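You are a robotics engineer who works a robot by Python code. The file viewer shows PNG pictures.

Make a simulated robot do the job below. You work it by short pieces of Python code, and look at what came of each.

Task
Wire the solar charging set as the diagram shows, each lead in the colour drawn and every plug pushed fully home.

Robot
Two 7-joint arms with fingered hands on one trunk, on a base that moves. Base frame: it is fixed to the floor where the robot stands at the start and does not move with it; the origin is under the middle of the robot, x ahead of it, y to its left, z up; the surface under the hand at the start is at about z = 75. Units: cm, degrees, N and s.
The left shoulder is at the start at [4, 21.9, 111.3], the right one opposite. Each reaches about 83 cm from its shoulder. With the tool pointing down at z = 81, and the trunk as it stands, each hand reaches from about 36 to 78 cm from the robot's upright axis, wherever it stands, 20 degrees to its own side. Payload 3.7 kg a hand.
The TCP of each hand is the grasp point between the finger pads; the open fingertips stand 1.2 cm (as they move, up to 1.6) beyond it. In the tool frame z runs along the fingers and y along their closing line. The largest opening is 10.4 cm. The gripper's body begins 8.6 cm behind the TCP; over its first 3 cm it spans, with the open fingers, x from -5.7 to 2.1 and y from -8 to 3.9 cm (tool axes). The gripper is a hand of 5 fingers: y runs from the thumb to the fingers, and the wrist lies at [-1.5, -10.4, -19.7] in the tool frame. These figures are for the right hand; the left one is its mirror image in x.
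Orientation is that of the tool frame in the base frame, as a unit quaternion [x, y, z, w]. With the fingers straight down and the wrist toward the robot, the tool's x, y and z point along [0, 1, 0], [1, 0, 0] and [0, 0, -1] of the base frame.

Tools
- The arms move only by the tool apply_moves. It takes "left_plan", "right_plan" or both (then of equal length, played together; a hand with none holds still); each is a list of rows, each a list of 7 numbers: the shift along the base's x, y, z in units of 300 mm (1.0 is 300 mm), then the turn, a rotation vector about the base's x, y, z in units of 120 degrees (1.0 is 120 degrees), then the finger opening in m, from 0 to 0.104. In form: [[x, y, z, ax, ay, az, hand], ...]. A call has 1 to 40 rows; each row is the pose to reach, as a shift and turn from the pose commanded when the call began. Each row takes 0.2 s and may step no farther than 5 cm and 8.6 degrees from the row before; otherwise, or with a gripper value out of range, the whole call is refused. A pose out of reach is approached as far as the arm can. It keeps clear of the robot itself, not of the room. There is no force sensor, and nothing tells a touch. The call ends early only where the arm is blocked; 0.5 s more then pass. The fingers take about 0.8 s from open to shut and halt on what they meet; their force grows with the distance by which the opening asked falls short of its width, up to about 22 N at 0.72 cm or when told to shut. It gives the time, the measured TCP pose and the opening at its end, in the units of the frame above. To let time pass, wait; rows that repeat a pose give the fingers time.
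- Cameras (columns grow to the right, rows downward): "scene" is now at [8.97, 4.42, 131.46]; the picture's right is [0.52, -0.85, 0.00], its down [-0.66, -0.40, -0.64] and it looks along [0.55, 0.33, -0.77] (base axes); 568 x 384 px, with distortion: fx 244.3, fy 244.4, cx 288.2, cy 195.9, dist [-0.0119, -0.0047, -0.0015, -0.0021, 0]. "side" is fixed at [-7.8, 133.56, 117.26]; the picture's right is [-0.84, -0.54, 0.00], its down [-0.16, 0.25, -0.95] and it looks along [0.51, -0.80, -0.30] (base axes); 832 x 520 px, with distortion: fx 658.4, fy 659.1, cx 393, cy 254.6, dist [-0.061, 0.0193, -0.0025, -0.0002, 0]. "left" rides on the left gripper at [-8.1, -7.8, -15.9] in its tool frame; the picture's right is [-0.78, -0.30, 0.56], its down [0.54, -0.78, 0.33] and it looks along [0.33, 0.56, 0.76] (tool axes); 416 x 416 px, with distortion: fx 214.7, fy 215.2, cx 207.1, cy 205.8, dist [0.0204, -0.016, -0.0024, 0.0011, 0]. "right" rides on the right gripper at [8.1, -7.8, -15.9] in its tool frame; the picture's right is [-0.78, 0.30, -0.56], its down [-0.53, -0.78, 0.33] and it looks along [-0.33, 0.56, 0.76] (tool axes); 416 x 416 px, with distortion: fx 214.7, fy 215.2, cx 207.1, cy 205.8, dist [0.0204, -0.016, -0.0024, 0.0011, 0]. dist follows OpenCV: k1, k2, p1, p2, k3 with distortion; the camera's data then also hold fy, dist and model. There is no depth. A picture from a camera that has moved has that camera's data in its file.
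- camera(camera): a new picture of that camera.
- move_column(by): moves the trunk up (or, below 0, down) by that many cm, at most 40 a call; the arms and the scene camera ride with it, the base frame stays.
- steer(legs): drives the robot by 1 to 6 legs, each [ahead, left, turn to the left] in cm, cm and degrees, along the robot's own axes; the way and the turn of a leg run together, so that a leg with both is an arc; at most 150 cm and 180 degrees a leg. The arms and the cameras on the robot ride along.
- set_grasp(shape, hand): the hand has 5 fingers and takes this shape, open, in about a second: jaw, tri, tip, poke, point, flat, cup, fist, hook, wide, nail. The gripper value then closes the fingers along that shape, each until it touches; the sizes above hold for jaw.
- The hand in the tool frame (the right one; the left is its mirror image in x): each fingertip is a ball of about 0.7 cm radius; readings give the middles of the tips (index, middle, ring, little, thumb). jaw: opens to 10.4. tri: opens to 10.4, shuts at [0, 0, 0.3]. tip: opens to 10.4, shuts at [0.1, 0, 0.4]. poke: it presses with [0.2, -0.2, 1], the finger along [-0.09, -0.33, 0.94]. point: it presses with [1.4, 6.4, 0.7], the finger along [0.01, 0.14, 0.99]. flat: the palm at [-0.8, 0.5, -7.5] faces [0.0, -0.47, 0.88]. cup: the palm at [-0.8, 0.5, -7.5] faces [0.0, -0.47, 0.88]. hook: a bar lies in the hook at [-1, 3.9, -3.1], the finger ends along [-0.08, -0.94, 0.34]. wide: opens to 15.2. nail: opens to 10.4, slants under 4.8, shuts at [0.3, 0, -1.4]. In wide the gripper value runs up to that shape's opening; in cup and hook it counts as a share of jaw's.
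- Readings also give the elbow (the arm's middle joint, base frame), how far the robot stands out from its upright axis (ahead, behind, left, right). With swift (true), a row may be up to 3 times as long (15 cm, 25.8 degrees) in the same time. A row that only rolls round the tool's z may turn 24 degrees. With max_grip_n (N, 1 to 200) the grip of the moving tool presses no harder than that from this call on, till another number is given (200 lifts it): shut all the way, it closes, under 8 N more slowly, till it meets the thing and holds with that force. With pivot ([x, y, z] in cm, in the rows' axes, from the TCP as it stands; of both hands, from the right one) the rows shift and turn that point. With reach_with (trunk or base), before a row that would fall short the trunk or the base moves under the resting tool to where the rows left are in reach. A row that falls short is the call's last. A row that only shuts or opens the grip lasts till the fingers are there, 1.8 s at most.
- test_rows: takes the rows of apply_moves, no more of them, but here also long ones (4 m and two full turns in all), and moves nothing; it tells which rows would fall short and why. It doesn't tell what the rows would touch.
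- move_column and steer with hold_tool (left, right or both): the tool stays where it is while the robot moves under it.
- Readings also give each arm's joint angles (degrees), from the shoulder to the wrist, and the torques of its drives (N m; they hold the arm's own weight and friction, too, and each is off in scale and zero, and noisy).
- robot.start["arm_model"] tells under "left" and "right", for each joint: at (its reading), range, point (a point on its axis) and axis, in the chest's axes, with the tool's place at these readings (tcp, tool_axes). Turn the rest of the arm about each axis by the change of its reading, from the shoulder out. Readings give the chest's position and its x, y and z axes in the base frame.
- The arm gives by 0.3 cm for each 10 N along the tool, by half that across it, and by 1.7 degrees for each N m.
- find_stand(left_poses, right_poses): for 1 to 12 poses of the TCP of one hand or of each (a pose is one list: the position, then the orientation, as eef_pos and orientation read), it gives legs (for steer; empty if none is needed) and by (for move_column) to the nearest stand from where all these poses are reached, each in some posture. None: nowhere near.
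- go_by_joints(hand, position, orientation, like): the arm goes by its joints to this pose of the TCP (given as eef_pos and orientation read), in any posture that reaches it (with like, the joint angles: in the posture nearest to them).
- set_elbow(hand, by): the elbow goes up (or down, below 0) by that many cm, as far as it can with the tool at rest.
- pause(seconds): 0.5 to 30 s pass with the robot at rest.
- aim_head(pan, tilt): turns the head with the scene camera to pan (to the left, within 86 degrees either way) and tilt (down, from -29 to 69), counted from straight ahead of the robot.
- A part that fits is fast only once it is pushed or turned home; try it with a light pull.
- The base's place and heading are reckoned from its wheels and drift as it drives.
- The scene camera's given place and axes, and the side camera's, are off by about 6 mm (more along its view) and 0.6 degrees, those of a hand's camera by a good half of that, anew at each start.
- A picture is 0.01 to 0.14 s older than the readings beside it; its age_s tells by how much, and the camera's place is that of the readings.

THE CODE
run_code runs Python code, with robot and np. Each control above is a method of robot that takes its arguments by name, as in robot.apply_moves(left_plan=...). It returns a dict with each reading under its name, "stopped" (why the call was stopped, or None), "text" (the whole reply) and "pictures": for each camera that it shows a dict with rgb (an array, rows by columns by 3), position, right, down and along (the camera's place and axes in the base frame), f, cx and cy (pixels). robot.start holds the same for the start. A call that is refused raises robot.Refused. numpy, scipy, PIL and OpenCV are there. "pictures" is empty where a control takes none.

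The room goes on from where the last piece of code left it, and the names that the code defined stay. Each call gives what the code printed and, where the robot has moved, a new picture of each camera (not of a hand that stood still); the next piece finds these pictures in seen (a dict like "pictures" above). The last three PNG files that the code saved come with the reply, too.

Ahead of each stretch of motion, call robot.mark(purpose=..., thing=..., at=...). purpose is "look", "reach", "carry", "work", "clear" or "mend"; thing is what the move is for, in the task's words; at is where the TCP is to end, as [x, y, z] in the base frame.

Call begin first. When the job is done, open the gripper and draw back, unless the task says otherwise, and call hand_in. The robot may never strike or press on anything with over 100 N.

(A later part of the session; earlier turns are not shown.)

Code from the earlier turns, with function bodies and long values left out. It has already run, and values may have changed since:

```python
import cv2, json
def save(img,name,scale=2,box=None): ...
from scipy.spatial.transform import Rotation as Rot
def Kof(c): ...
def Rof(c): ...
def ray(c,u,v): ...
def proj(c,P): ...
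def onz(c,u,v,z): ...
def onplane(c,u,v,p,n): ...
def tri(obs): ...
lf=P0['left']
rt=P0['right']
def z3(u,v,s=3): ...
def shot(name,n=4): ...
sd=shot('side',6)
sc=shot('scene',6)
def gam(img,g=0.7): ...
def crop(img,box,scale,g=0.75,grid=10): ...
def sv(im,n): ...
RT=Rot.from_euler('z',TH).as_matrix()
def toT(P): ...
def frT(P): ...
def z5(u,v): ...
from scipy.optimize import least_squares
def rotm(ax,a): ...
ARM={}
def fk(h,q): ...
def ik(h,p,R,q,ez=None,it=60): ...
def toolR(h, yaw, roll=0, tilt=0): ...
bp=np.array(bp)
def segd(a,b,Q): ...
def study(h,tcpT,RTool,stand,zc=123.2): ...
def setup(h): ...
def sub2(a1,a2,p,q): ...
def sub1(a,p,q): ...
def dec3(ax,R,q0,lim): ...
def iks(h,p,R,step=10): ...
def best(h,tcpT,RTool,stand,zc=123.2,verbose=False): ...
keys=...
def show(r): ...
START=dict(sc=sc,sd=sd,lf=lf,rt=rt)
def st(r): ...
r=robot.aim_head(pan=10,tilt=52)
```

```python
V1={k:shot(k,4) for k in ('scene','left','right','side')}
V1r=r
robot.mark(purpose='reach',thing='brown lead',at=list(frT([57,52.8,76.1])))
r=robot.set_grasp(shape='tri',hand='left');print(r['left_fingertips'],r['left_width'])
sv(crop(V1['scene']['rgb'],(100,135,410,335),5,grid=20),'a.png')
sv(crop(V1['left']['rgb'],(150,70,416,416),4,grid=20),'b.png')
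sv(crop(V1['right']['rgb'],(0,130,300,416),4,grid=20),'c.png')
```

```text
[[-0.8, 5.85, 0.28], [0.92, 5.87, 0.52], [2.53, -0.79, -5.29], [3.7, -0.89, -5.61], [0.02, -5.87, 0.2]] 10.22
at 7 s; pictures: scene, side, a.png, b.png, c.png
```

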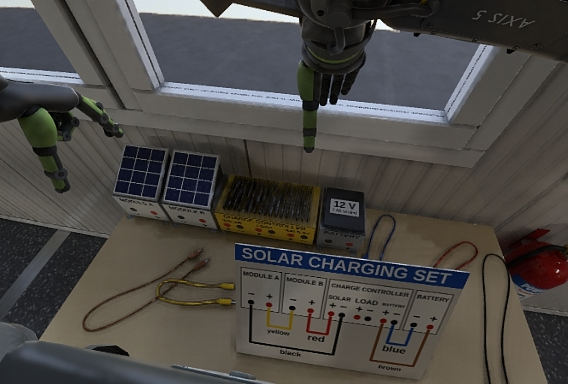

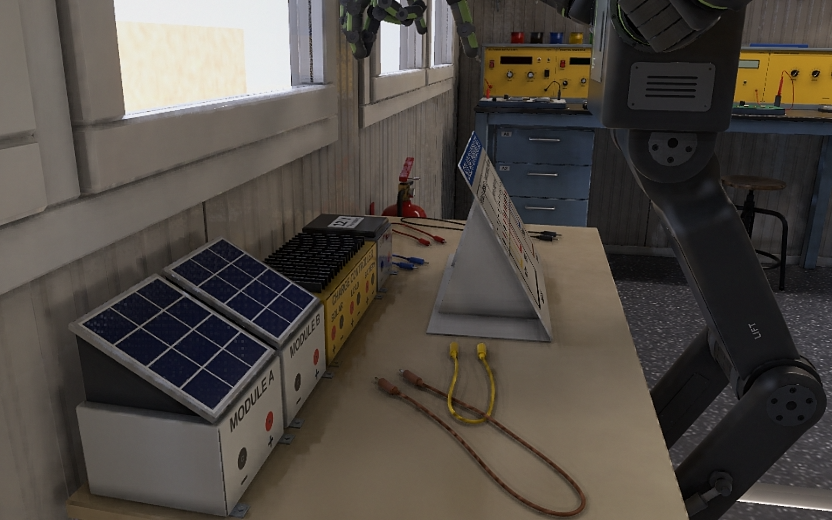

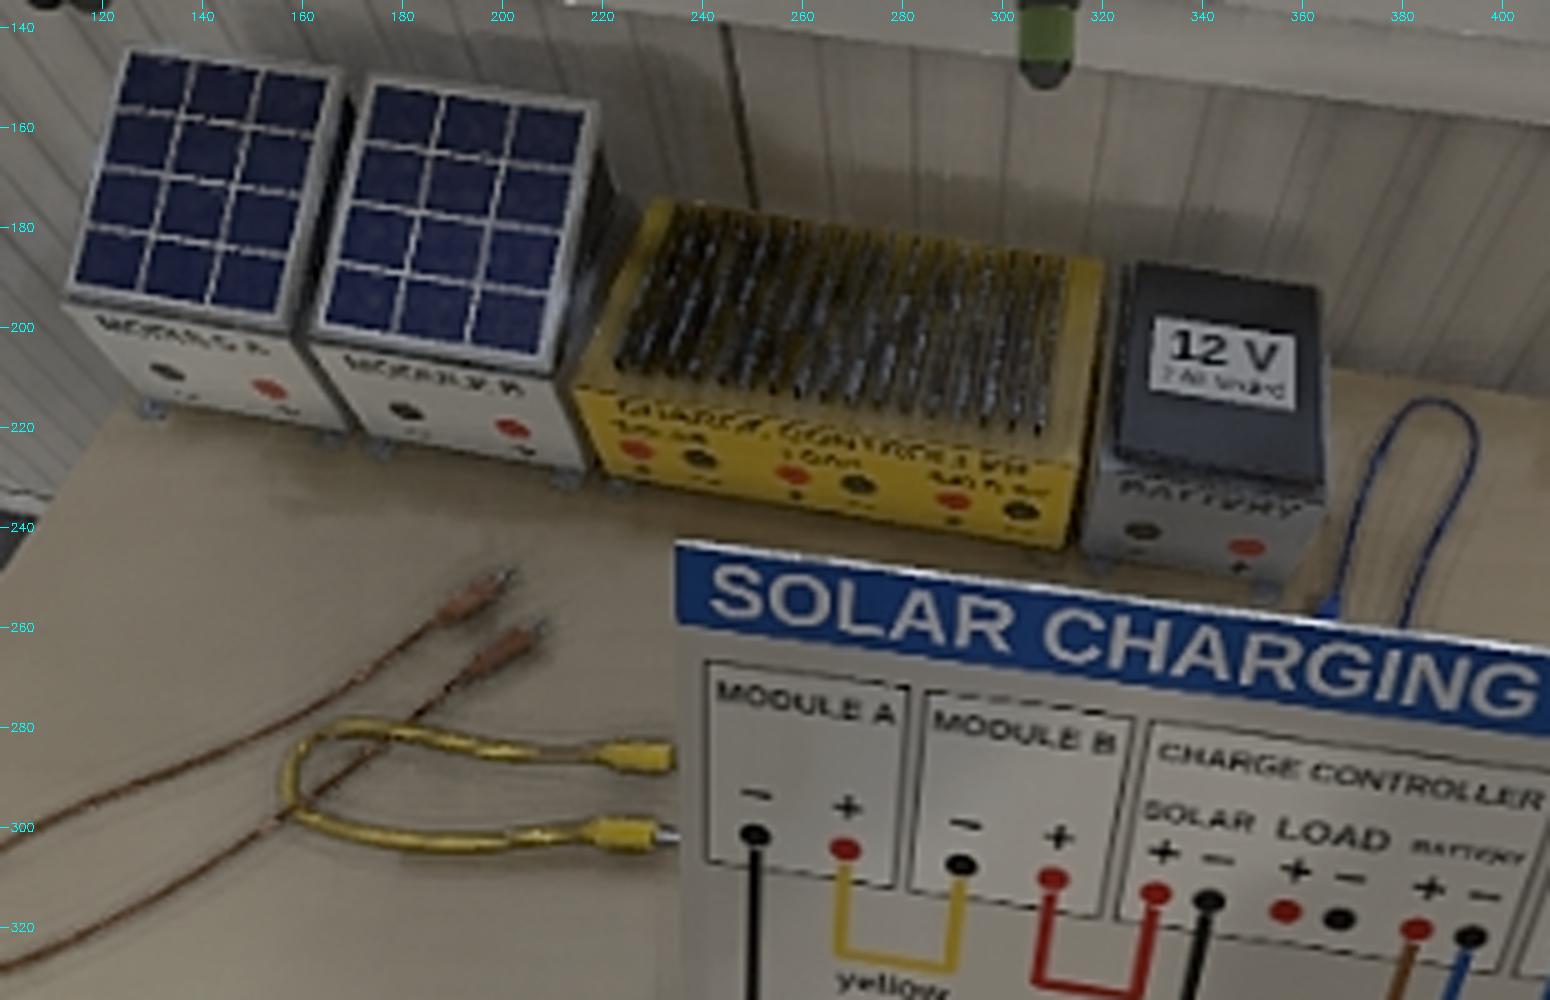

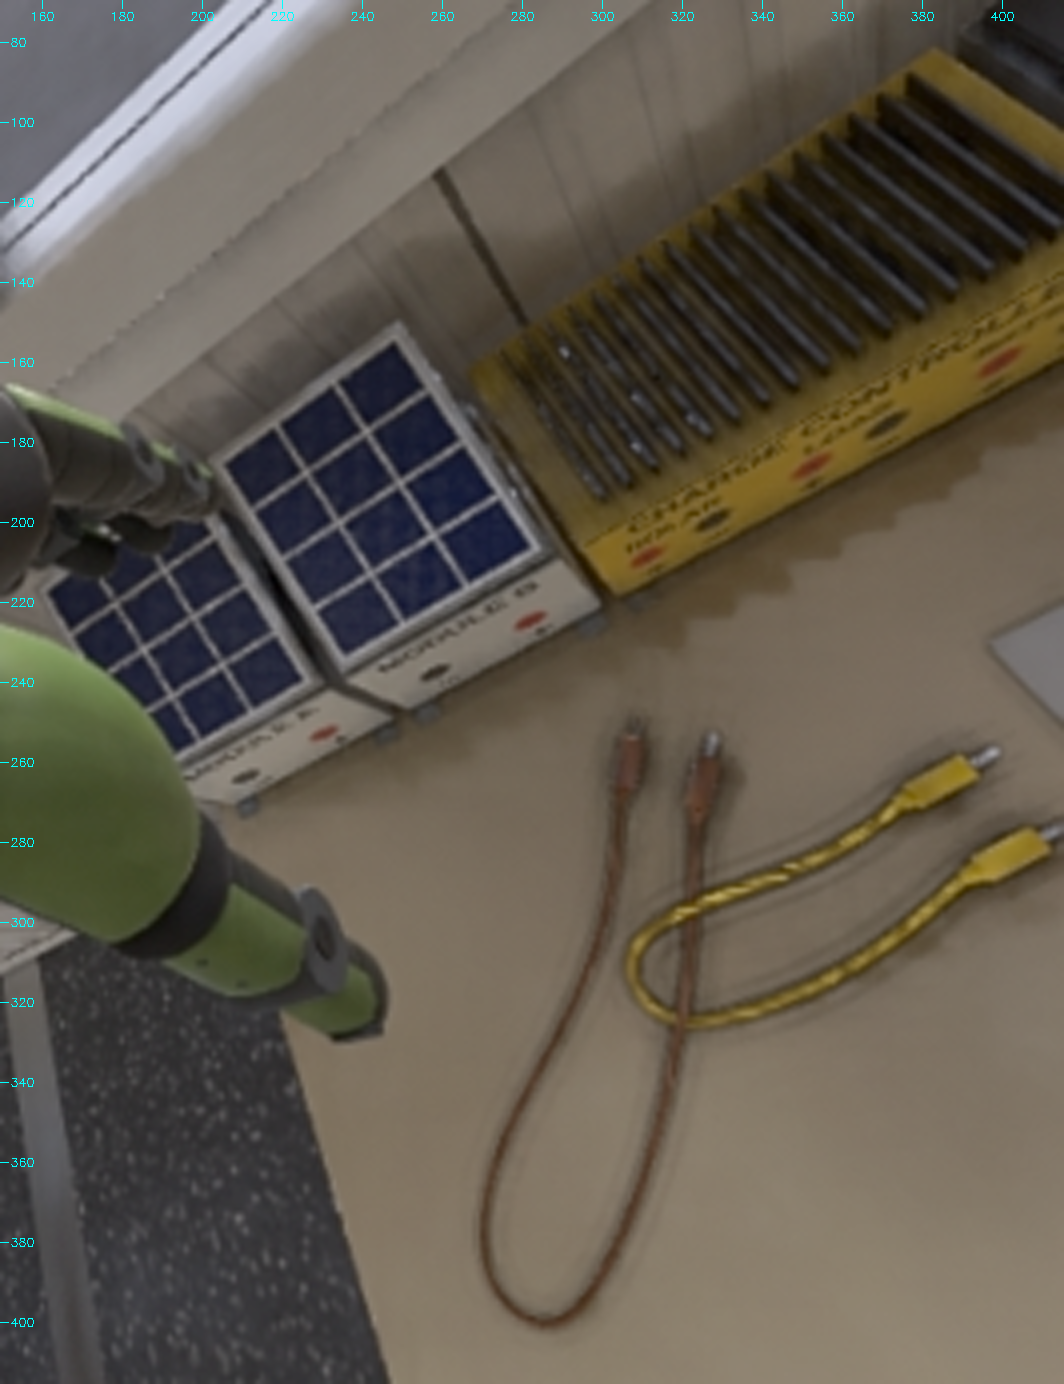

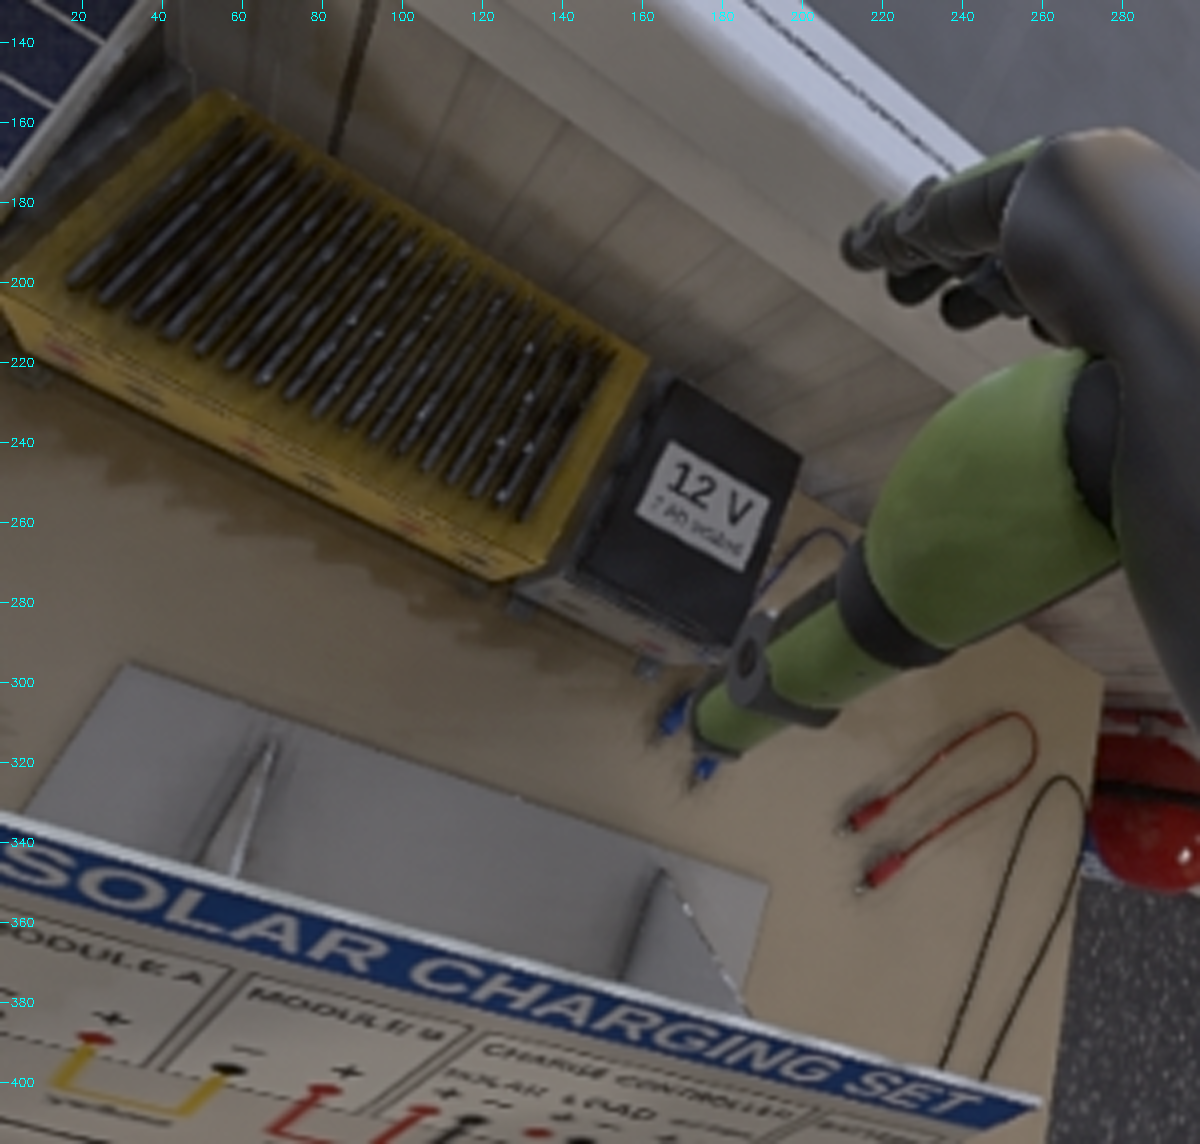

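```python
a=crop(V1['side']['rgb'],(430,375,520,445),12,0.8);b=crop(V1['left']['rgb'],(295,280,345,340),14,0.8)
sv(a,'a.png');sv(b,'b.png');sv(crop(V1['scene']['rgb'],(145,265,205,315),14,0.8),'c.png')
```

```text
at 7 s; pictures: a.png, b.png, c.png
```

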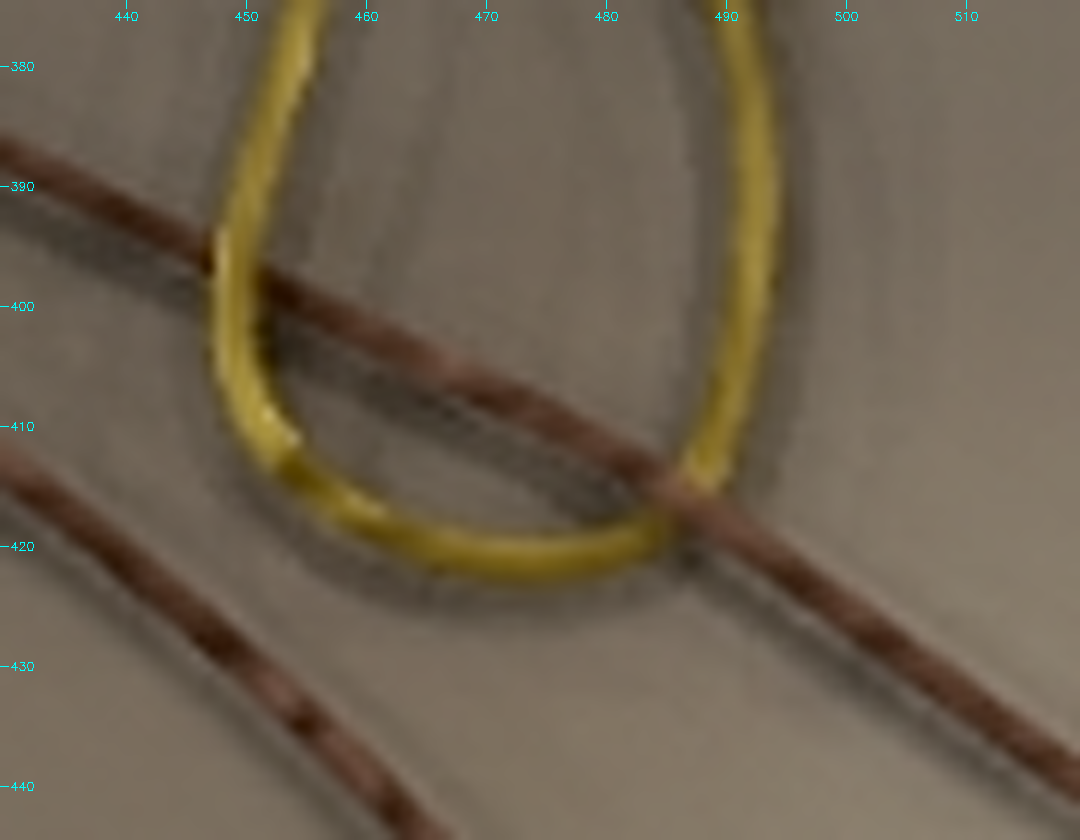

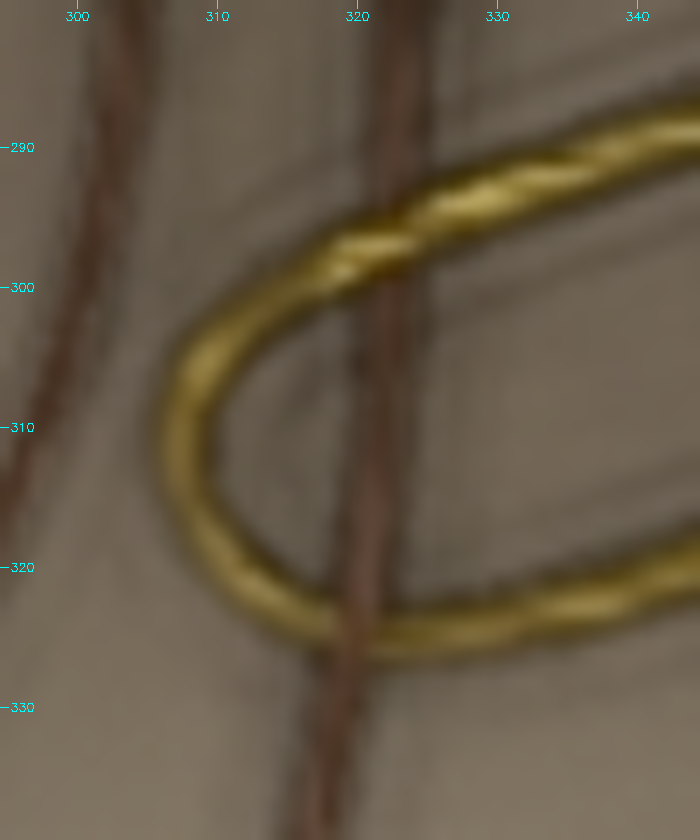

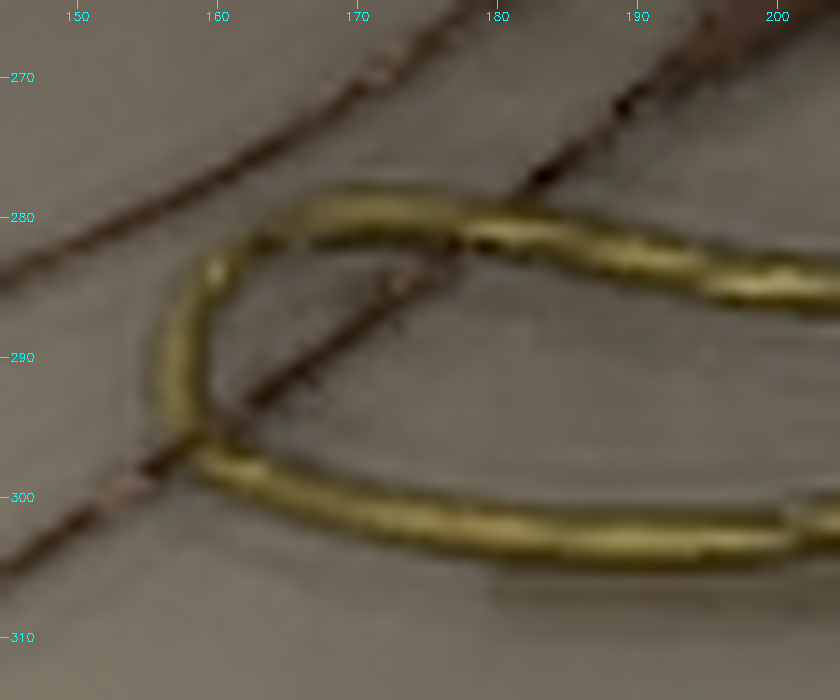

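```python
def drawbox(im,c,cam,box,scale,dims=(2.1,2.1,0,-2.5)):
    R=Rof(cam);pts=np.array([cam['position']+R@[sx*dims[0],sy*dims[1],z] for z in dims[2:] for sx,sy in((1,1),(1,-1),(-1,-1),(-1,1))])
    uv=((proj(c,pts)-box[:2]+.5)*scale).astype(int)
    for i in range(4):
        for a,b in ((i,(i+1)%4),(4+i,4+(i+1)%4),(i,i+4)): cv2.line(im,tuple(uv[a]),tuple(uv[b]),(255,0,0) if max(a,b)<4 else (0,255,0),1)
box=np.array((80,0,240,130));im=crop(START['sc']['rgb'],box,7,0.55);drawbox(im,START['sc'],START['lf'],box,7);sv(im,'a.png')
box=np.array((330,0,568,190));im=crop(START['sc']['rgb'],box,5,0.55);drawbox(im,START['sc'],START['rt'],box,5);sv(im,'b.png')
box=np.array((150,0,450,120));im=crop(V1['scene']['rgb'],box,5,0.55);drawbox(im,V1['scene'],V1['right'],box,5);sv(im,'c.png')
```

```text
at 7 s; pictures: a.png, b.png, c.png
```

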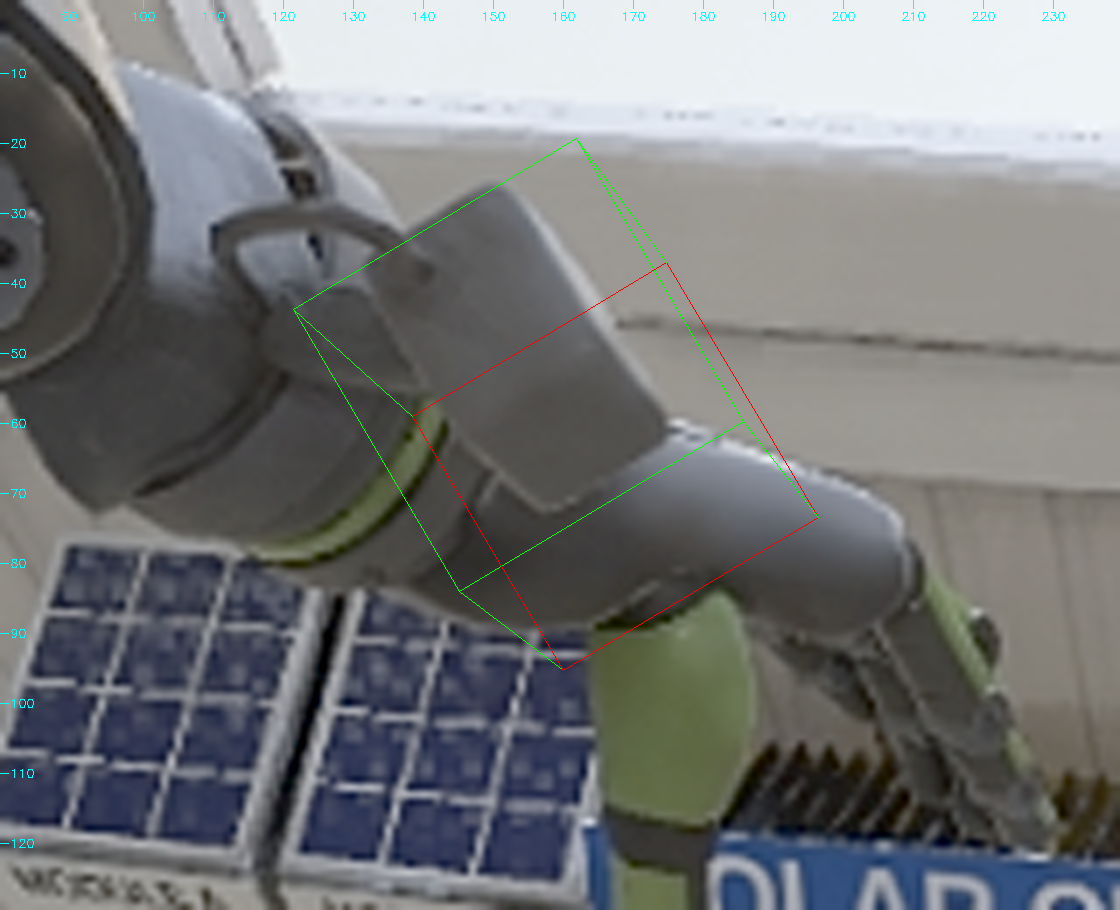

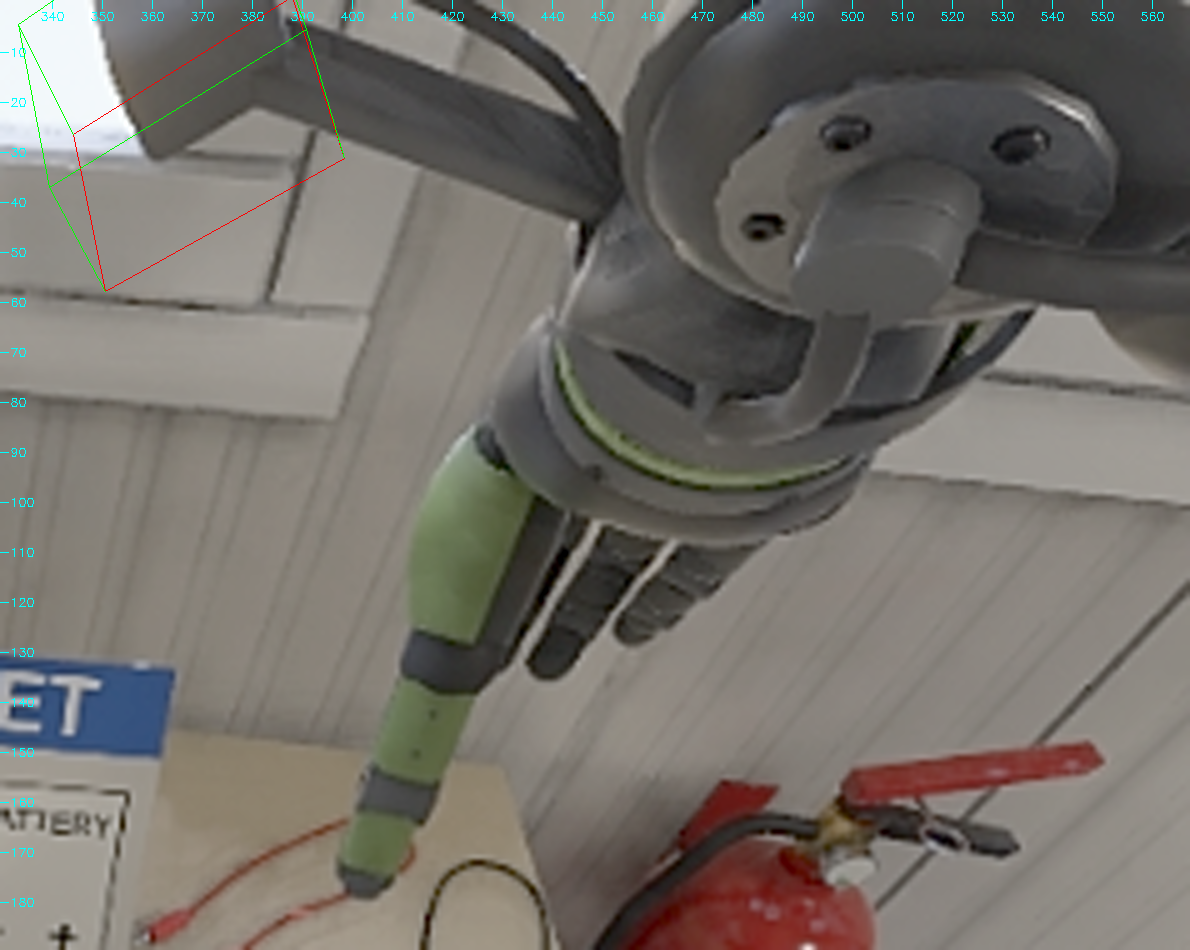

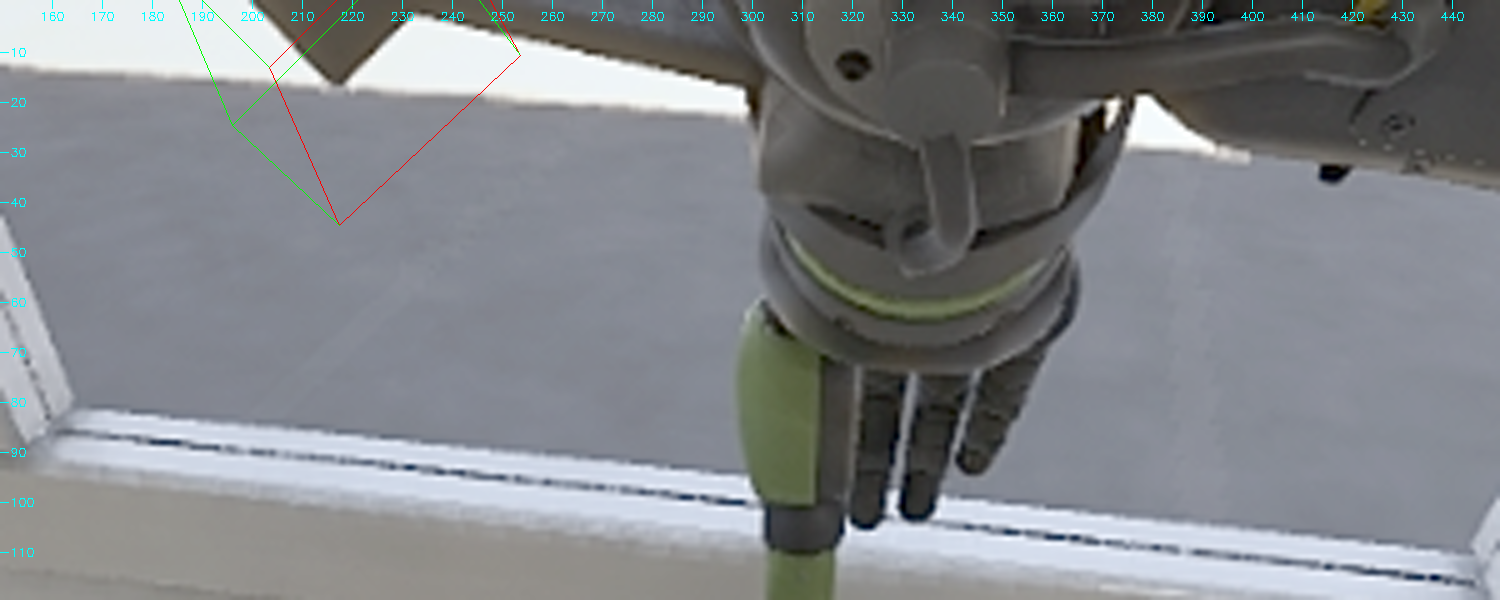

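```python
from scipy.optimize import minimize
from scipy.special import expit
def camT(c):
    d=dict(c);R=RT.T@Rof(c);d['position']=toT(c['position']);d['right'],d['down'],d['along']=R.T;return d
def rays(c,uv):
    p=cv2.undistortPoints(np.array(uv,float).reshape(-1,1,2),Kof(c),np.array(c['dist'],float)).reshape(-1,2)
    return np.c_[p,np.ones(len(p))]@Rof(c).T
def planefit(c,P,e1,e2,kind,R0=1.1,Rw=1.6,search=5,guess=None,ch=1):
    # finds a ring (dark disc) or a bright cross lying in the plane (e1,e2) near P; gives pixel, score
    P=np.array(P,float);uv0=proj(c,P)[0];J=np.stack([(proj(c,P+.3*e)[0]-proj(c,P-.3*e)[0])/.6 for e in (e1,e2)],1);Ji=np.linalg.inv(J)
    g=uv0 if guess is None else np.array(guess,float)
    img=c['rgb'][...,ch].astype(float);H,W=img.shape
    rad=np.abs(J).sum(1)*Rw+2
    if g[0]<rad[0]*.7 or g[1]<rad[1]*.7 or g[0]>W-1-rad[0]*.7 or g[1]>H-1-rad[1]*.7: return None,0
    xs=np.arange(max(0,int(g[0]-rad[0]-search)),min(W,int(g[0]+rad[0]+search+2)));ys=np.arange(max(0,int(g[1]-rad[1]-search)),min(H,int(g[1]+rad[1]+search+2)))
    X,Y=np.meshgrid(xs,ys);I=img[Y,X].ravel();XY=np.c_[X.ravel(),Y.ravel()]
    def score(p):
        q=(XY-p)@Ji.T;r=np.linalg.norm(q,axis=1)+1e-6;gr=np.linalg.norm((q/r[:,None])@Ji,axis=1)+1e-6
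        w=expit((Rw-r)/gr/0.4+1.0)
        if kind=='ring': t=expit((r-R0)/gr/0.45);w=w*(1-0.9*expit((0.4-r)/gr/0.4))
        else:
            d1=q[:,0]/np.linalg.norm(Ji[0]);d2=q[:,1]/np.linalg.norm(Ji[1]);s=lambda k:max(0.7,0.12/np.linalg.norm(Ji[k]))
            t=np.maximum(np.exp(-.5*(d1/s(0))**2),np.exp(-.5*(d2/s(1))**2))
        a=I-(w@I)/w.sum();b=t-(w@t)/w.sum()
        return (w*a)@b/np.sqrt(((w*a)@a)*((w*b)@b)+1e-9)
    gs=[g+[i,j] for i in np.arange(-search,search+.1,1) for j in np.arange(-search,search+.1,1)]
    p=max(gs,key=score);o=minimize(lambda p:-score(p),p,method='Nelder-Mead',options=dict(initial_simplex=[p,p+[.5,0],p+[0,.5]],xatol=.01,fatol=1e-5))
    return o.x,-o.fun
VIEWS={}   # name -> (camera kind, stance, picture in T frame)
for k,n in (('sc','scene'),('lf','left'),('rt','right')): VIEWS['s_'+n]=(n,0,camT(START[k]))
for n in ('scene','left','right'): VIEWS['v1_'+n]=(n,1,camT(V1[n]))
VIEWS['side']=('side',1,camT(V1['side']))
c=VIEWS['v1_scene'][2]
def z5s(u,v): return (100+(u+.5)/5-.5,135+(v+.5)/5-.5)
SOCK={'A-':(167,371),'A+':(269,389),'B-':(406,411),'B+':(513,428),'S+':(637,449),'S-':(702,459),'L+':(793,475),'L-':(858,484),'C+':(954,501),'C-':(1021,511),'T-':(1143,530),'T+':(1247,547)}
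SIDEPX={'A-':(241.7,458),'A+':(268.6,420.5),'B-':(297.2,381.5),'B+':(315.7,356.2),'S+':z5(218,714),'S-':z5(258,660),'L+':z5(310,588),'L-':z5(343,543),'C+':z5(387,483),'C-':z5(415,447),'T-':z5(461,375),'T+':z5(495,333)}
LM={};OBS={}
ev,ez=np.array([0,1.,0]),np.array([0,0,1.]);eu=np.array([1.,0,0])
for k in SOCK:
    LM[k],e=tri([(c,*z5s(*SOCK[k])),(VIEWS['side'][2],*SIDEPX[k])]);print(k,LM[k],e)
PAN={}
for nm,pc,ps in (('A',[(131,50),(326,71),(277,316),(75,288)],None),('B',[(376,83),(585,106),(540,354),(323,322)],None)):
    pass
sp={'A':[(163,648),(312,560),(535,700),(424,818)],'B':[(342,540),(443,483),(628,602),(555,676)]}
pc={'A':[(131,50),(326,71),(277,316),(75,288)],'B':[(376,83),(585,106),(540,354),(323,322)]}
for nm in 'AB':
    C=[tri([(c,*z5s(*a)),(VIEWS['side'][2],*z3(*b,2))])[0] for a,b in zip(pc[nm],sp[nm])];print(np.array(C))
    for i in (1,2):
        for j in (1,2,3):
            s,t=i/3,j/4;LM[f'p{nm}{i}{j}']=(C[0]*(1-s)+C[1]*s)*(1-t)+(C[3]*(1-s)+C[2]*s)*t
    ep=(C[0]+C[1]-C[2]-C[3]);ep[1]=0;ep/=np.linalg.norm(ep)
print(ep)
```

```text
A- [66.36 77.16 79.99] [0.04 0.04]
A+ [66.35 70.16 79.91] [0.03 0.03]
B- [66.4  61.06 79.77] [0.08 0.08]
B+ [66.39 54.06 79.75] [0.17 0.17]
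S+ [66.38 46.16 79.63] [0.23 0.23]
S- [66.4  42.09 79.58] [0.29 0.29]
L+ [66.32 36.43 79.6 ] [0.31 0.31]
L- [66.34 32.48 79.61] [0.39 0.39]
C+ [66.28 26.69 79.56] [0.41 0.41]
C- [66.29 22.72 79.49] [0.5 0.5]
T- [66.18 15.63 79.81] [0.51 0.51]
T+ [66.21  9.65 79.61] [0.6 0.6]
[[79.57 80.02 94.19]
 [79.78 67.29 94.09]
 [67.38 67.06 86.65]
 [67.27 80.03 86.81]]
[[79.67 64.06 94.02]
 [79.88 51.12 93.82]
 [67.55 51.03 86.26]
 [67.37 64.11 86.75]]
[0.86 0.   0.52]
at 7 s; pictures: none, as the robot has not moved
```

```python
CAL={k:np.zeros(6) for k in ('scene','side','left','right')}
DRIFT={0:np.zeros(3),1:np.zeros(3)}   # stance -> (du,dv,dyaw deg) about the point (50,30)
VN={}
def fix(kind,stance,c,vn=None,cal=None,drift=None):
    cal=CAL if cal is None else cal;drift=DRIFT if drift is None else drift
    d=dict(c);R=Rof(c);p=np.array(c['position'],float);x=cal[kind]+(0 if vn is None else vn)
    p=p+R@x[:3];R=R@Rot.from_rotvec(np.radians(x[3:])).as_matrix()
    if kind!='side':
        D=drift[stance];Rz=rotm(ez,np.radians(D[2]));o=np.array([50,30,0.]);p=Rz@(p-o)+o+[D[0],D[1],0];R=Rz@R
    d['position']=p;d['right'],d['down'],d['along']=R.T;return d
def vw(n): return fix(*VIEWS[n],vn=VN.get(n))
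def detect(n,names=None,search=4,thr=0.8,show=True):
    c=vw(n);out={}
    for k in (names or LM):
        P=LM[k];Q=(P-c['position'])@Rof(c)
        if Q[2]<3 or np.abs(Q[:2]/Q[2]).max()>1.25: continue
        if k in SOCK:
            d=P-c['position']
            if d[0]/np.linalg.norm(d)<0.17: continue
            p,s=planefit(c,P,ev,ez,'ring',search=search)
        elif k[0]=='p': p,s=planefit(c,P,ev,ep,'cross',Rw=1.8,search=search)
        else: continue
        if p is not None and s>thr: out[k]=p
        if show and p is not None: print(f'{k}:{s:.2f}{(p-proj(c,P)[0]).round(1)}',end=' ')
    if show: print()
    OBS[n]={**OBS.get(n,{}),**out};return out
def pj(c,P):
    Q=(P-c['position'])@np.stack([c['right'],c['down'],c['along']],1);x=Q[:,0]/Q[:,2];y=Q[:,1]/Q[:,2];k1,k2,p1,p2,_=c['dist'];r=x*x+y*y;f=1+k1*r+k2*r*r
    return np.c_[c['f']*(x*f+2*p1*x*y+p2*(r+2*x*x))+c['cx'],c['fy']*(y*f+p1*(r+2*y*y)+2*p2*x*y)+c['cy']]
def ba(verbose=True,ref=1):
    names=[k for k in LM if sum(k in o for o in OBS.values())>=2];vs=[n for n in OBS if any(k in names for k in OBS[n])];sts=[s for s in DRIFT if s!=ref];kinds=list(CAL)
    vv=[n for n in vs if n!='side']
    x0=np.r_[np.ravel([LM[k] for k in names]),np.ravel([CAL[k] for k in kinds]),np.ravel([DRIFT[s] for s in sts]),np.ravel([VN.get(n,np.zeros(6)) for n in vv])]
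    nL=len(names);idx={k:i for i,k in enumerate(names)}
    def un(x):
        L=x[:3*nL].reshape(-1,3);o=3*nL;cal=dict(zip(kinds,x[o:o+24].reshape(4,6)));o+=24
        dr=dict(zip(sts,x[o:o+3*len(sts)].reshape(-1,3)));dr[ref]=np.zeros(3);o+=3*len(sts)
        return L,cal,dr,dict(zip(vv,x[o:].reshape(-1,6)))
    pre={n:([idx[k] for k in OBS[n] if k in idx],np.array([OBS[n][k] for k in OBS[n] if k in idx])) for n in vs}
    si=[idx[k] for k in SOCK if k in idx]
    def res(x,parts=False):
        L,cal,dr,vn=un(x);r={}
        for n in vs: r[n]=(pj(fix(*VIEWS[n],vn=vn.get(n),cal=cal,drift=dr),L[pre[n][0]])-pre[n][1])
        if parts: return r
        e=[v.ravel()/0.2 for v in r.values()]
        for k in kinds: e.append(cal[k]/(0.25 if k in('left','right') else 0.5))
        for s in sts: e.append(dr[s]/1.0)
        for n in vv: e.append(vn[n]/np.array([.03,.03,.03,.05,.05,.05]))
        Ls=L[si];A=np.c_[np.ones(len(si)),Ls[:,1]]
        e.append((Ls[:,0]-A@np.linalg.lstsq(A,Ls[:,0],rcond=None)[0])/0.02)
        zz=np.array([L[idx[k],2] for k in SOCK if k in idx and k[0]!='T']);e.append((zz-zz.mean())/0.03)
        e.append([(L[idx['T+'],2]-L[idx['T-'],2])/0.02])
        return np.concatenate(e)
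    o=least_squares(res,x0,loss='soft_l1',f_scale=2.0,max_nfev=30)
    L,cal,dr,vn=un(o.x)
    for k in names: LM[k]=L[idx[k]].copy()
    CAL.update(cal);DRIFT.update(dr);VN.update(vn)
    if verbose:
        for n,v in res(o.x,True).items(): print(n,len(v),round(float(np.sqrt((v**2).mean())),2),end='; ')
        print()
        sg=np.sqrt(np.diag(np.linalg.inv(o.jac.T@o.jac)));Ls,cs,_,_=un(sg)
        for k in kinds: print(k,CAL[k],'+-',cs[k])
        print(DRIFT)
        for k in SOCK: print(k,LM[k],Ls[idx[k]])
for n in VIEWS:
    print(n);detect(n,search=5 if n=='side' else 3)
```

```text
s_scene
A-:0.94[-0.  -0.8] A+:0.95[ 0.2 -0.9] B-:0.94[-0.2 -1.1] B+:0.95[ 0.  -1.1] S+:0.45[-4.4  4.9] S-:0.53[-3.3  0.1] L+:0.54[4.7 0.1] L-:0.60[ 1.7 -0.5] C+:0.45[ 3.2 -1. ] C-:0.55[ 3.2 -1.5] T-:0.43[-2. -2.] T+:0.44[-5. -3.] pA11:0.82[-0.1 -1.3] pA12:0.80[-0.3 -1.4] pA13:0.79[-0.6 -1.4] pA21:0.85[ 0.2 -1.6] pA22:0.92[ 0.  -1.5] pA23:0.84[-0.3 -1.3] pB11:0.68[-0.3 -1.6] pB12:0.81[-0.4 -1.5] pB13:0.79[-0.4 -1.6] pB21:0.77[ 0.1 -2.1] pB22:0.82[-0.2 -2. ] pB23:0.86[-0.4 -1.5] 
s_left
A-:0.36[-0.8  3.1] A+:0.24[-4.5 -0.6] B-:0.45[-2.8  5.1] B+:0.85[ 3. -6.] S+:0.39[ 4.3 -5.4] S-:0.54[-6.5 -3.8] L+:0.31[ 1.7 -4.4] L-:0.57[1.9 0.2] C+:0.48[-3.3  3.1] C-:0.48[2.8 2.1] T-:0.50[-0.5  5.6] T+:0.48[1.2 2.5] pA11:0.18[-2.5  2.4] pA12:0.08[-2.2 -0.3] pA13:0.19[ 2.6 -0.4] pA21:0.27[3.4 4.3] pA22:0.24[-3.6 -1.6] pA23:0.30[4.8 2.7] pB11:0.09[ 1.9 -1. ] pB12:0.30[-0.7 -0.5] pB13:0.11[-1.6 -2.2] pB21:0.32[-3.1 -0.3] pB22:0.14[-3.2  2.4] pB23:0.12[-4.8 -2.6] 
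s_right
T+:0.49[-0.9 -4.5] 
v1_scene
A-:0.92[-0.   0.3] A+:0.90[0.1 0. ] B-:0.91[ 0.  -0.2] B+:0.90[ 0.  -0.5] S+:0.88[-0.  -0.7] S-:0.88[-0.2 -0.9] L+:0.89[ 0.1 -1.1] L-:0.92[ 0.2 -1.2] C+:0.84[ 0.  -1.4] C-:0.91[ 0.2 -1.7] T-:0.91[ 0.1 -1.7] T+:0.88[ 0.1 -2.1] pA11:0.84[-0.3 -0.8] pA12:0.88[-0.5 -0.6] pA13:0.87[-0.6 -0.4] pA21:0.88[ 0.1 -0.6] pA22:0.84[-0.2 -0.4] pA23:0.87[-0.3 -0.2] pB11:0.85[-0.3 -1.1] pB12:0.87[-0.2 -0.7] pB13:0.87[-0.4 -0.4] pB21:0.86[ 0.1 -0.9] pB22:0.93[-0.2 -0.8] pB23:0.91[-0.2 -0.5] 
v1_left
A-:0.56[4.5 1.9] A+:0.46[4.1 2. ] B-:0.94[ 2.4 -4.4] B+:0.93[ 2.2 -4.4] S+:0.89[ 1.7 -4.4] S-:0.93[ 1.5 -4.3] L+:0.92[ 1.2 -4.6] L-:0.94[ 1.6 -4.7] C+:0.92[ 0.7 -4.7] pA11:0.59[-2.6 -0.7] pA12:0.35[-0.6 -2.2] pA13:0.97[ 3.  -4.6] pA21:0.59[-2.8 -0.5] pA22:0.59[-2.9 -0.7] pA23:0.60[-3.1 -0.8] pB11:0.63[-4.4  0.2] pB12:0.62[-4.5  0.2] pB13:0.98[ 2.6 -4.3] pB21:0.62[-4.8  0.4] pB22:0.64[-4.9  0.4] pB23:0.98[ 2.7 -4.4] 
v1_right

side
A-:0.95[-0.2 -0.1] A+:0.95[0.  0.2] B-:0.95[0.7 0.6] B+:0.95[1.1 0.9] S+:0.96[1.3 1. ] S-:0.94[1.6 0.9] L+:0.94[1.5 1.2] L-:0.92[1.9 1.4] C+:0.90[1.9 1.3] C-:0.88[2.1 1.2] T-:0.86[2.2 1.8] T+:0.63[1.9 6.7] pA11:0.93[1.4 1. ] pA12:0.93[0.9 0.7] pA13:0.93[0.4 0.5] pA21:0.93[2.5 0.6] pA22:0.93[1.9 0.3] pA23:0.93[1.4 0.1] pB11:0.90[2.2 0.8] pB12:0.91[2.2 0.6] pB13:0.91[2.1 0.4] pB21:0.89[3.  0.2] pB22:0.91[ 2.9 -0.1] pB23:0.89[ 2.9 -0.4]
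at 7 s; pictures: none, as the robot has not moved
```

```python
detect('v1_left',search=7)
# dots of the diagram as marks
dots_sc={'d0':(550,544),'d1':(597,549),'d2':(658,554),'d3':(707,559),'d4':(761,565),'d5':(790,568),'d6':(829,572),'d7':(858,574),'d8':(899,579),'d9':(927,582),'d10':(979,586),'d11':(1024,591)}
dots_lf={'d1':(714,859),'d2':(772,785),'d3':(819,727),'d4':(873,660),'d5':(901,624),'d6':(940,573),'d7':(969,537),'d8':(1013,484),'d9':(1042,446),'d10':(1096,376),'d11':(1142,318)}
dots_rt={'d8':(52,657),'d9':(113,664),'d10':(213,677),'d11':(288,685)}
dots_v1={'d0':(755,835),'d1':(845,849),'d2':(961,865),'d3':(1053,879),'d4':(1156,894),'d5':(1209,901),'d6':(1285,911),'d7':(1339,918),'d8':(1417,929),'d9':(1471,937)}
eb=np.array([15,0.6,27.]);eb/=np.linalg.norm(eb);ebv=np.array([-0.04,1,0]);ebv/=np.linalg.norm(ebv);nb=np.cross(eb,ebv)
for k in dots_sc: LM[k]=onplane(vw('s_scene'),*z3(*dots_sc[k]),[43.8,13,88.5],nb)
for n,D,f in (('s_scene',dots_sc,z3),('s_left',dots_lf,z3),('s_right',dots_rt,z3),('v1_scene',dots_v1,z5s)):
    for k,p in D.items():
        q,s=planefit(vw(n),LM[k],ebv,eb,'ring',R0=0.6,Rw=0.95,search=1,guess=f(*p))
        if s>0.7: OBS.setdefault(n,{})[k]=q
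        else: print('bad',n,k,s)
OBS['s_left'].pop('B+',None)
ba()
```

```text
A-:0.93[ 3.4 -4.7] A+:0.91[ 3.1 -4.8] B-:0.94[ 2.4 -4.4] B+:0.93[ 2.2 -4.4] S+:0.89[ 1.7 -4.4] S-:0.93[ 1.5 -4.3] L+:0.92[ 1.2 -4.6] L-:0.94[ 1.6 -4.7] C+:0.92[ 0.7 -4.7] pA11:0.97[ 3.3 -4.7] pA12:0.97[ 3.2 -4.6] pA13:0.97[ 3.  -4.6] pA21:0.90[ 3.5 -4.8] pA22:0.97[ 3.3 -4.7] pA23:0.97[ 3.2 -4.6] pB11:0.98[ 2.5 -4.5] pB12:0.97[ 2.6 -4.5] pB13:0.98[ 2.6 -4.3] pB21:0.98[ 2.6 -4.7] pB22:0.98[ 2.7 -4.6] pB23:0.98[ 2.7 -4.4] 
Traceback (most recent call last):
  File "code14", line 16, in <module>
    ba()
    ~~^^
  File "code13", line 55, in ba
    o=least_squares(res,x0,loss='soft_l1',f_scale=2.0,max_nfev=30)
  File "code13", line 53, in res
    e.append([(L[idx['T+'],2]-L[idx['T-'],2])/0.02])
                 ~~~^^^^^^
KeyError: 'T+'
at 7 s; pictures: none, as the robot has not moved
```

```python
OBS['side']['T+']=np.array([388.4,256.6])
ba()
sv(crop(V1['side']['rgb'],(360,235,400,300),16,grid=5),'a.png')
```

```text
s_scene 24 0.07; s_left 11 0.03; s_right 4 0.05; v1_scene 34 0.06; v1_left 21 0.03; side 24 0.1; 
scene [-0.35  0.    0.82  0.02  0.87  0.34] +- [0.21 0.24 0.24 0.19 0.17 0.15]
side [ 0.03  0.15  0.07  0.2  -0.61 -0.07] +- [0.32 0.29 0.39 0.07 0.18 0.28]
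left [-0.05 -0.18  0.19 -0.16 -0.12  0.12] +- [0.17 0.19 0.2  0.19 0.16 0.16]
right [-0.04  0.06 -0.52 -0.08 -0.16  0.04] +- [0.2  0.18 0.26 0.23 0.25 0.21]
{0: array([-0.05,  0.16,  0.29]), 1: array([0., 0., 0.])}
A- [67.49 76.25 79.29] [0.24 0.24 0.34]
A+ [67.47 69.26 79.29] [0.24 0.23 0.34]
B- [67.42 60.29 79.29] [0.23 0.21 0.34]
B+ [67.39 53.3  79.3 ] [0.23 0.2  0.34]
S+ [67.35 45.5  79.28] [0.23 0.2  0.34]
S- [67.33 41.5  79.29] [0.23 0.2  0.34]
L+ [67.3  35.83 79.29] [0.24 0.2  0.34]
L- [67.29 31.82 79.29] [0.24 0.21 0.34]
C+ [67.25 26.16 79.29] [0.24 0.22 0.34]
C- [67.24 22.17 79.29] [0.25 0.23 0.34]
T- [67.2 15.  79.4] [0.26 0.26 0.35]
T+ [67.17  9.13 79.39] [0.26 0.28 0.35]
at 7 s; pictures: a.png
```

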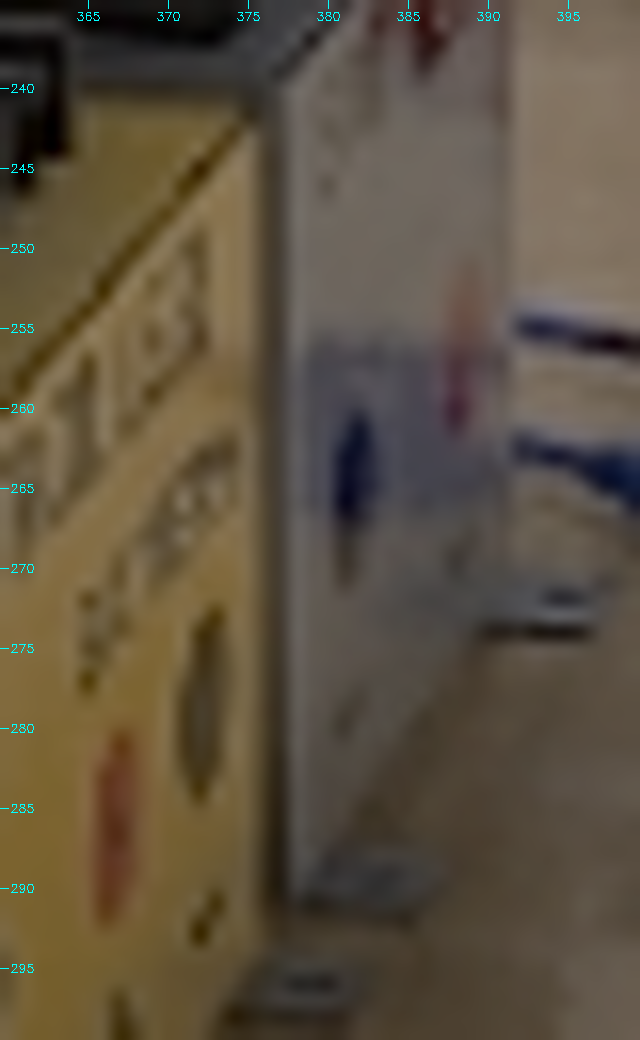

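```python
OBS['side']['T-']=np.array([381.3,265.4]);OBS['side']['T+']=np.array([388.3,256.4]);ba(False)
print(LM['T-'],LM['T+'])
def adir(yaw,pitch=0): y,p=np.radians([yaw,pitch]);return np.array([np.cos(y)*np.cos(p),np.sin(y)*np.cos(p),np.sin(p)])
BL,BR,PL=3.0,0.6,1.5
def plugparts(F,a):
    # F: middle of the body's front face, a: axis toward the pin
    e1=np.cross(a,[0.01,0.02,1]);e1/=np.linalg.norm(e1);e2=np.cross(a,e1);t=np.linspace(0,2*np.pi,20,endpoint=False);ring=np.outer(np.cos(t),e1)+np.outer(np.sin(t),e2)
    cyl=lambda s0,s1,r:np.vstack([F+a*s0+ring*r,F+a*s1+ring*r])
    return [cyl(-BL,0,BR),cyl(-BL-0.6,-BL,0.4),np.vstack([cyl(0,PL-0.15,0.2),F+a*PL])]
def drawplug(im,c,F,a,box,scale,col=(0,255,0)):
    for P in plugparts(np.array(F),a):
        uv=((pj(c,P)-np.array(box[:2]).astype(int).clip(0)+.5)*scale-.5).astype(np.float32)
        cv2.polylines(im,[np.round(cv2.convexHull(uv)).astype(np.int32)],True,col,1)
def colmap(img,col):
    f=img.astype(float)+4;r,g,b=f[...,0],f[...,1],f[...,2];s=r+g+b
    if col=='yellow': return (r+g-2*b)/s
    if col in('red','brown'): return (r-g)/s
    if col=='blue': return (b-r)/s
    return -np.log(s)
def sil(c,F,a,XY,parts=2):
    d=np.full(len(XY),-1e3)
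    for P in plugparts(F,a)[:parts]:
        uv=pj(c,P);Hh=uv[cv2.convexHull(uv.astype(np.float32),returnPoints=False).ravel()];E=np.roll(Hh,-1,0)-Hh;N=np.c_[-E[:,1],E[:,0]];N/=np.linalg.norm(N,axis=1)[:,None]+1e-9
        if ((Hh.mean(0)-Hh)*N).sum()<0: N=-N
        d=np.maximum(d,(XY@N.T-(Hh*N).sum(1)).min(1))
    return d
def fitplug(cams,col,F,yaw,pitch=0,freez=False,freep=False):
    F=np.array(F,float)
    for rep,wd in enumerate((2.0,1.0,0.6)):
        data=[]
        for c in cams:
            uv=pj(c,np.vstack(plugparts(F,adir(yaw,pitch))[:2]));lo=np.floor(uv.min(0)-8).astype(int).clip(0);hi=np.minimum(np.ceil(uv.max(0)+8).astype(int),c['rgb'].shape[1::-1])
            X,Y=np.meshgrid(np.arange(lo[0],hi[0]),np.arange(lo[1],hi[1]));XY=np.c_[X.ravel(),Y.ravel()].astype(float);I=colmap(c['rgb'],col)[Y,X].ravel()
            m=sil(c,F,adir(yaw,pitch),XY)>-(7 if rep==0 else 4);data.append((c,XY[m],I[m]))
        def cost(x):
            f=F+[x[0],x[1],x[2] if freez else 0];a=adir(yaw+10*x[3],pitch+(10*x[4] if freep else 0));s=0
            for c,XY,I in data: s-=np.corrcoef(expit(sil(c,f,a,XY)/wd),I)[0,1]
            return s/len(data)+1e-4*(x@x)
        o=minimize(cost,np.zeros(5),method='Nelder-Mead',options=dict(initial_simplex=np.vstack([np.zeros(5),np.eye(5)*(0.4 if rep==0 else .1)]),xatol=.003,fatol=1e-6));x=o.x
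        F=F+[x[0],x[1],x[2] if freez else 0];yaw+=10*x[3];pitch+=10*x[4] if freep else 0
    return F,yaw,pitch,-o.fun
def showplug(cams,F,a,half=2.9+1.2,size=520,g=0.7,draw=True,ctr=None):
    ims=[]
    for c in cams:
        C=F-a*1.0 if ctr is None else np.array(ctr);uv=pj(c,C[None])[0];hw=max(14,int(half*c['f']/((C-c['position'])@c['along'])));s=max(2,size//(2*hw))
        box=[int(uv[0]-hw),int(uv[1]-hw),int(uv[0]+hw),int(uv[1]+hw)]
        if box[2]<5 or box[3]<5 or box[0]>c['rgb'].shape[1]-5 or box[1]>c['rgb'].shape[0]-5: continue
        im=crop(c['rgb'],box,s,g)
        if draw: drawplug(im,c,F,a,box,s)
        o=np.zeros((size,size,3),np.uint8);o[:min(size,im.shape[0]),:min(size,im.shape[1])]=im[:size,:size];ims.append(o)
    return np.hstack(ims)
cams=[vw('v1_left'),vw('side')]
PLUG={};ims=[]
for k,col,px,yaw in (('y1','yellow',(392,261),-85),('y2','yellow',(411,279),-85),('b1','brown',(307.5,253),-41),('b2','brown',(327,258),-43)):
    F=onz(cams[0],*px,75.3);PLUG[k]=fitplug(cams,col,F,yaw,freez=True);print(k,PLUG[k]);ims.append(showplug(cams,PLUG[k][0],adir(PLUG[k][1]),size=400))
sv(np.vstack([np.hstack(ims[:2]),np.hstack(ims[2:])]),'a.png')
```

```text
[67.2  15.05 79.39] [67.17  9.13 79.39]
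y1 (array([50.96, 39.1 , 75.7 ]), np.float64(-82.54868382537408), 0, np.float64(0.8510316922238065))
y2 (array([47.05, 38.75, 75.73]), np.float64(-81.23780914455315), 0, np.float64(0.8416755485529199))
b1 (array([58.96, 51.93, 75.77]), np.float64(-42.42677622644324), 0, np.float64(0.8871204046469517))
b2 (array([56.12, 49.07, 75.71]), np.float64(-43.04391919797027), 0, np.float64(0.8597865458885854))
at 7 s; pictures: a.png
```

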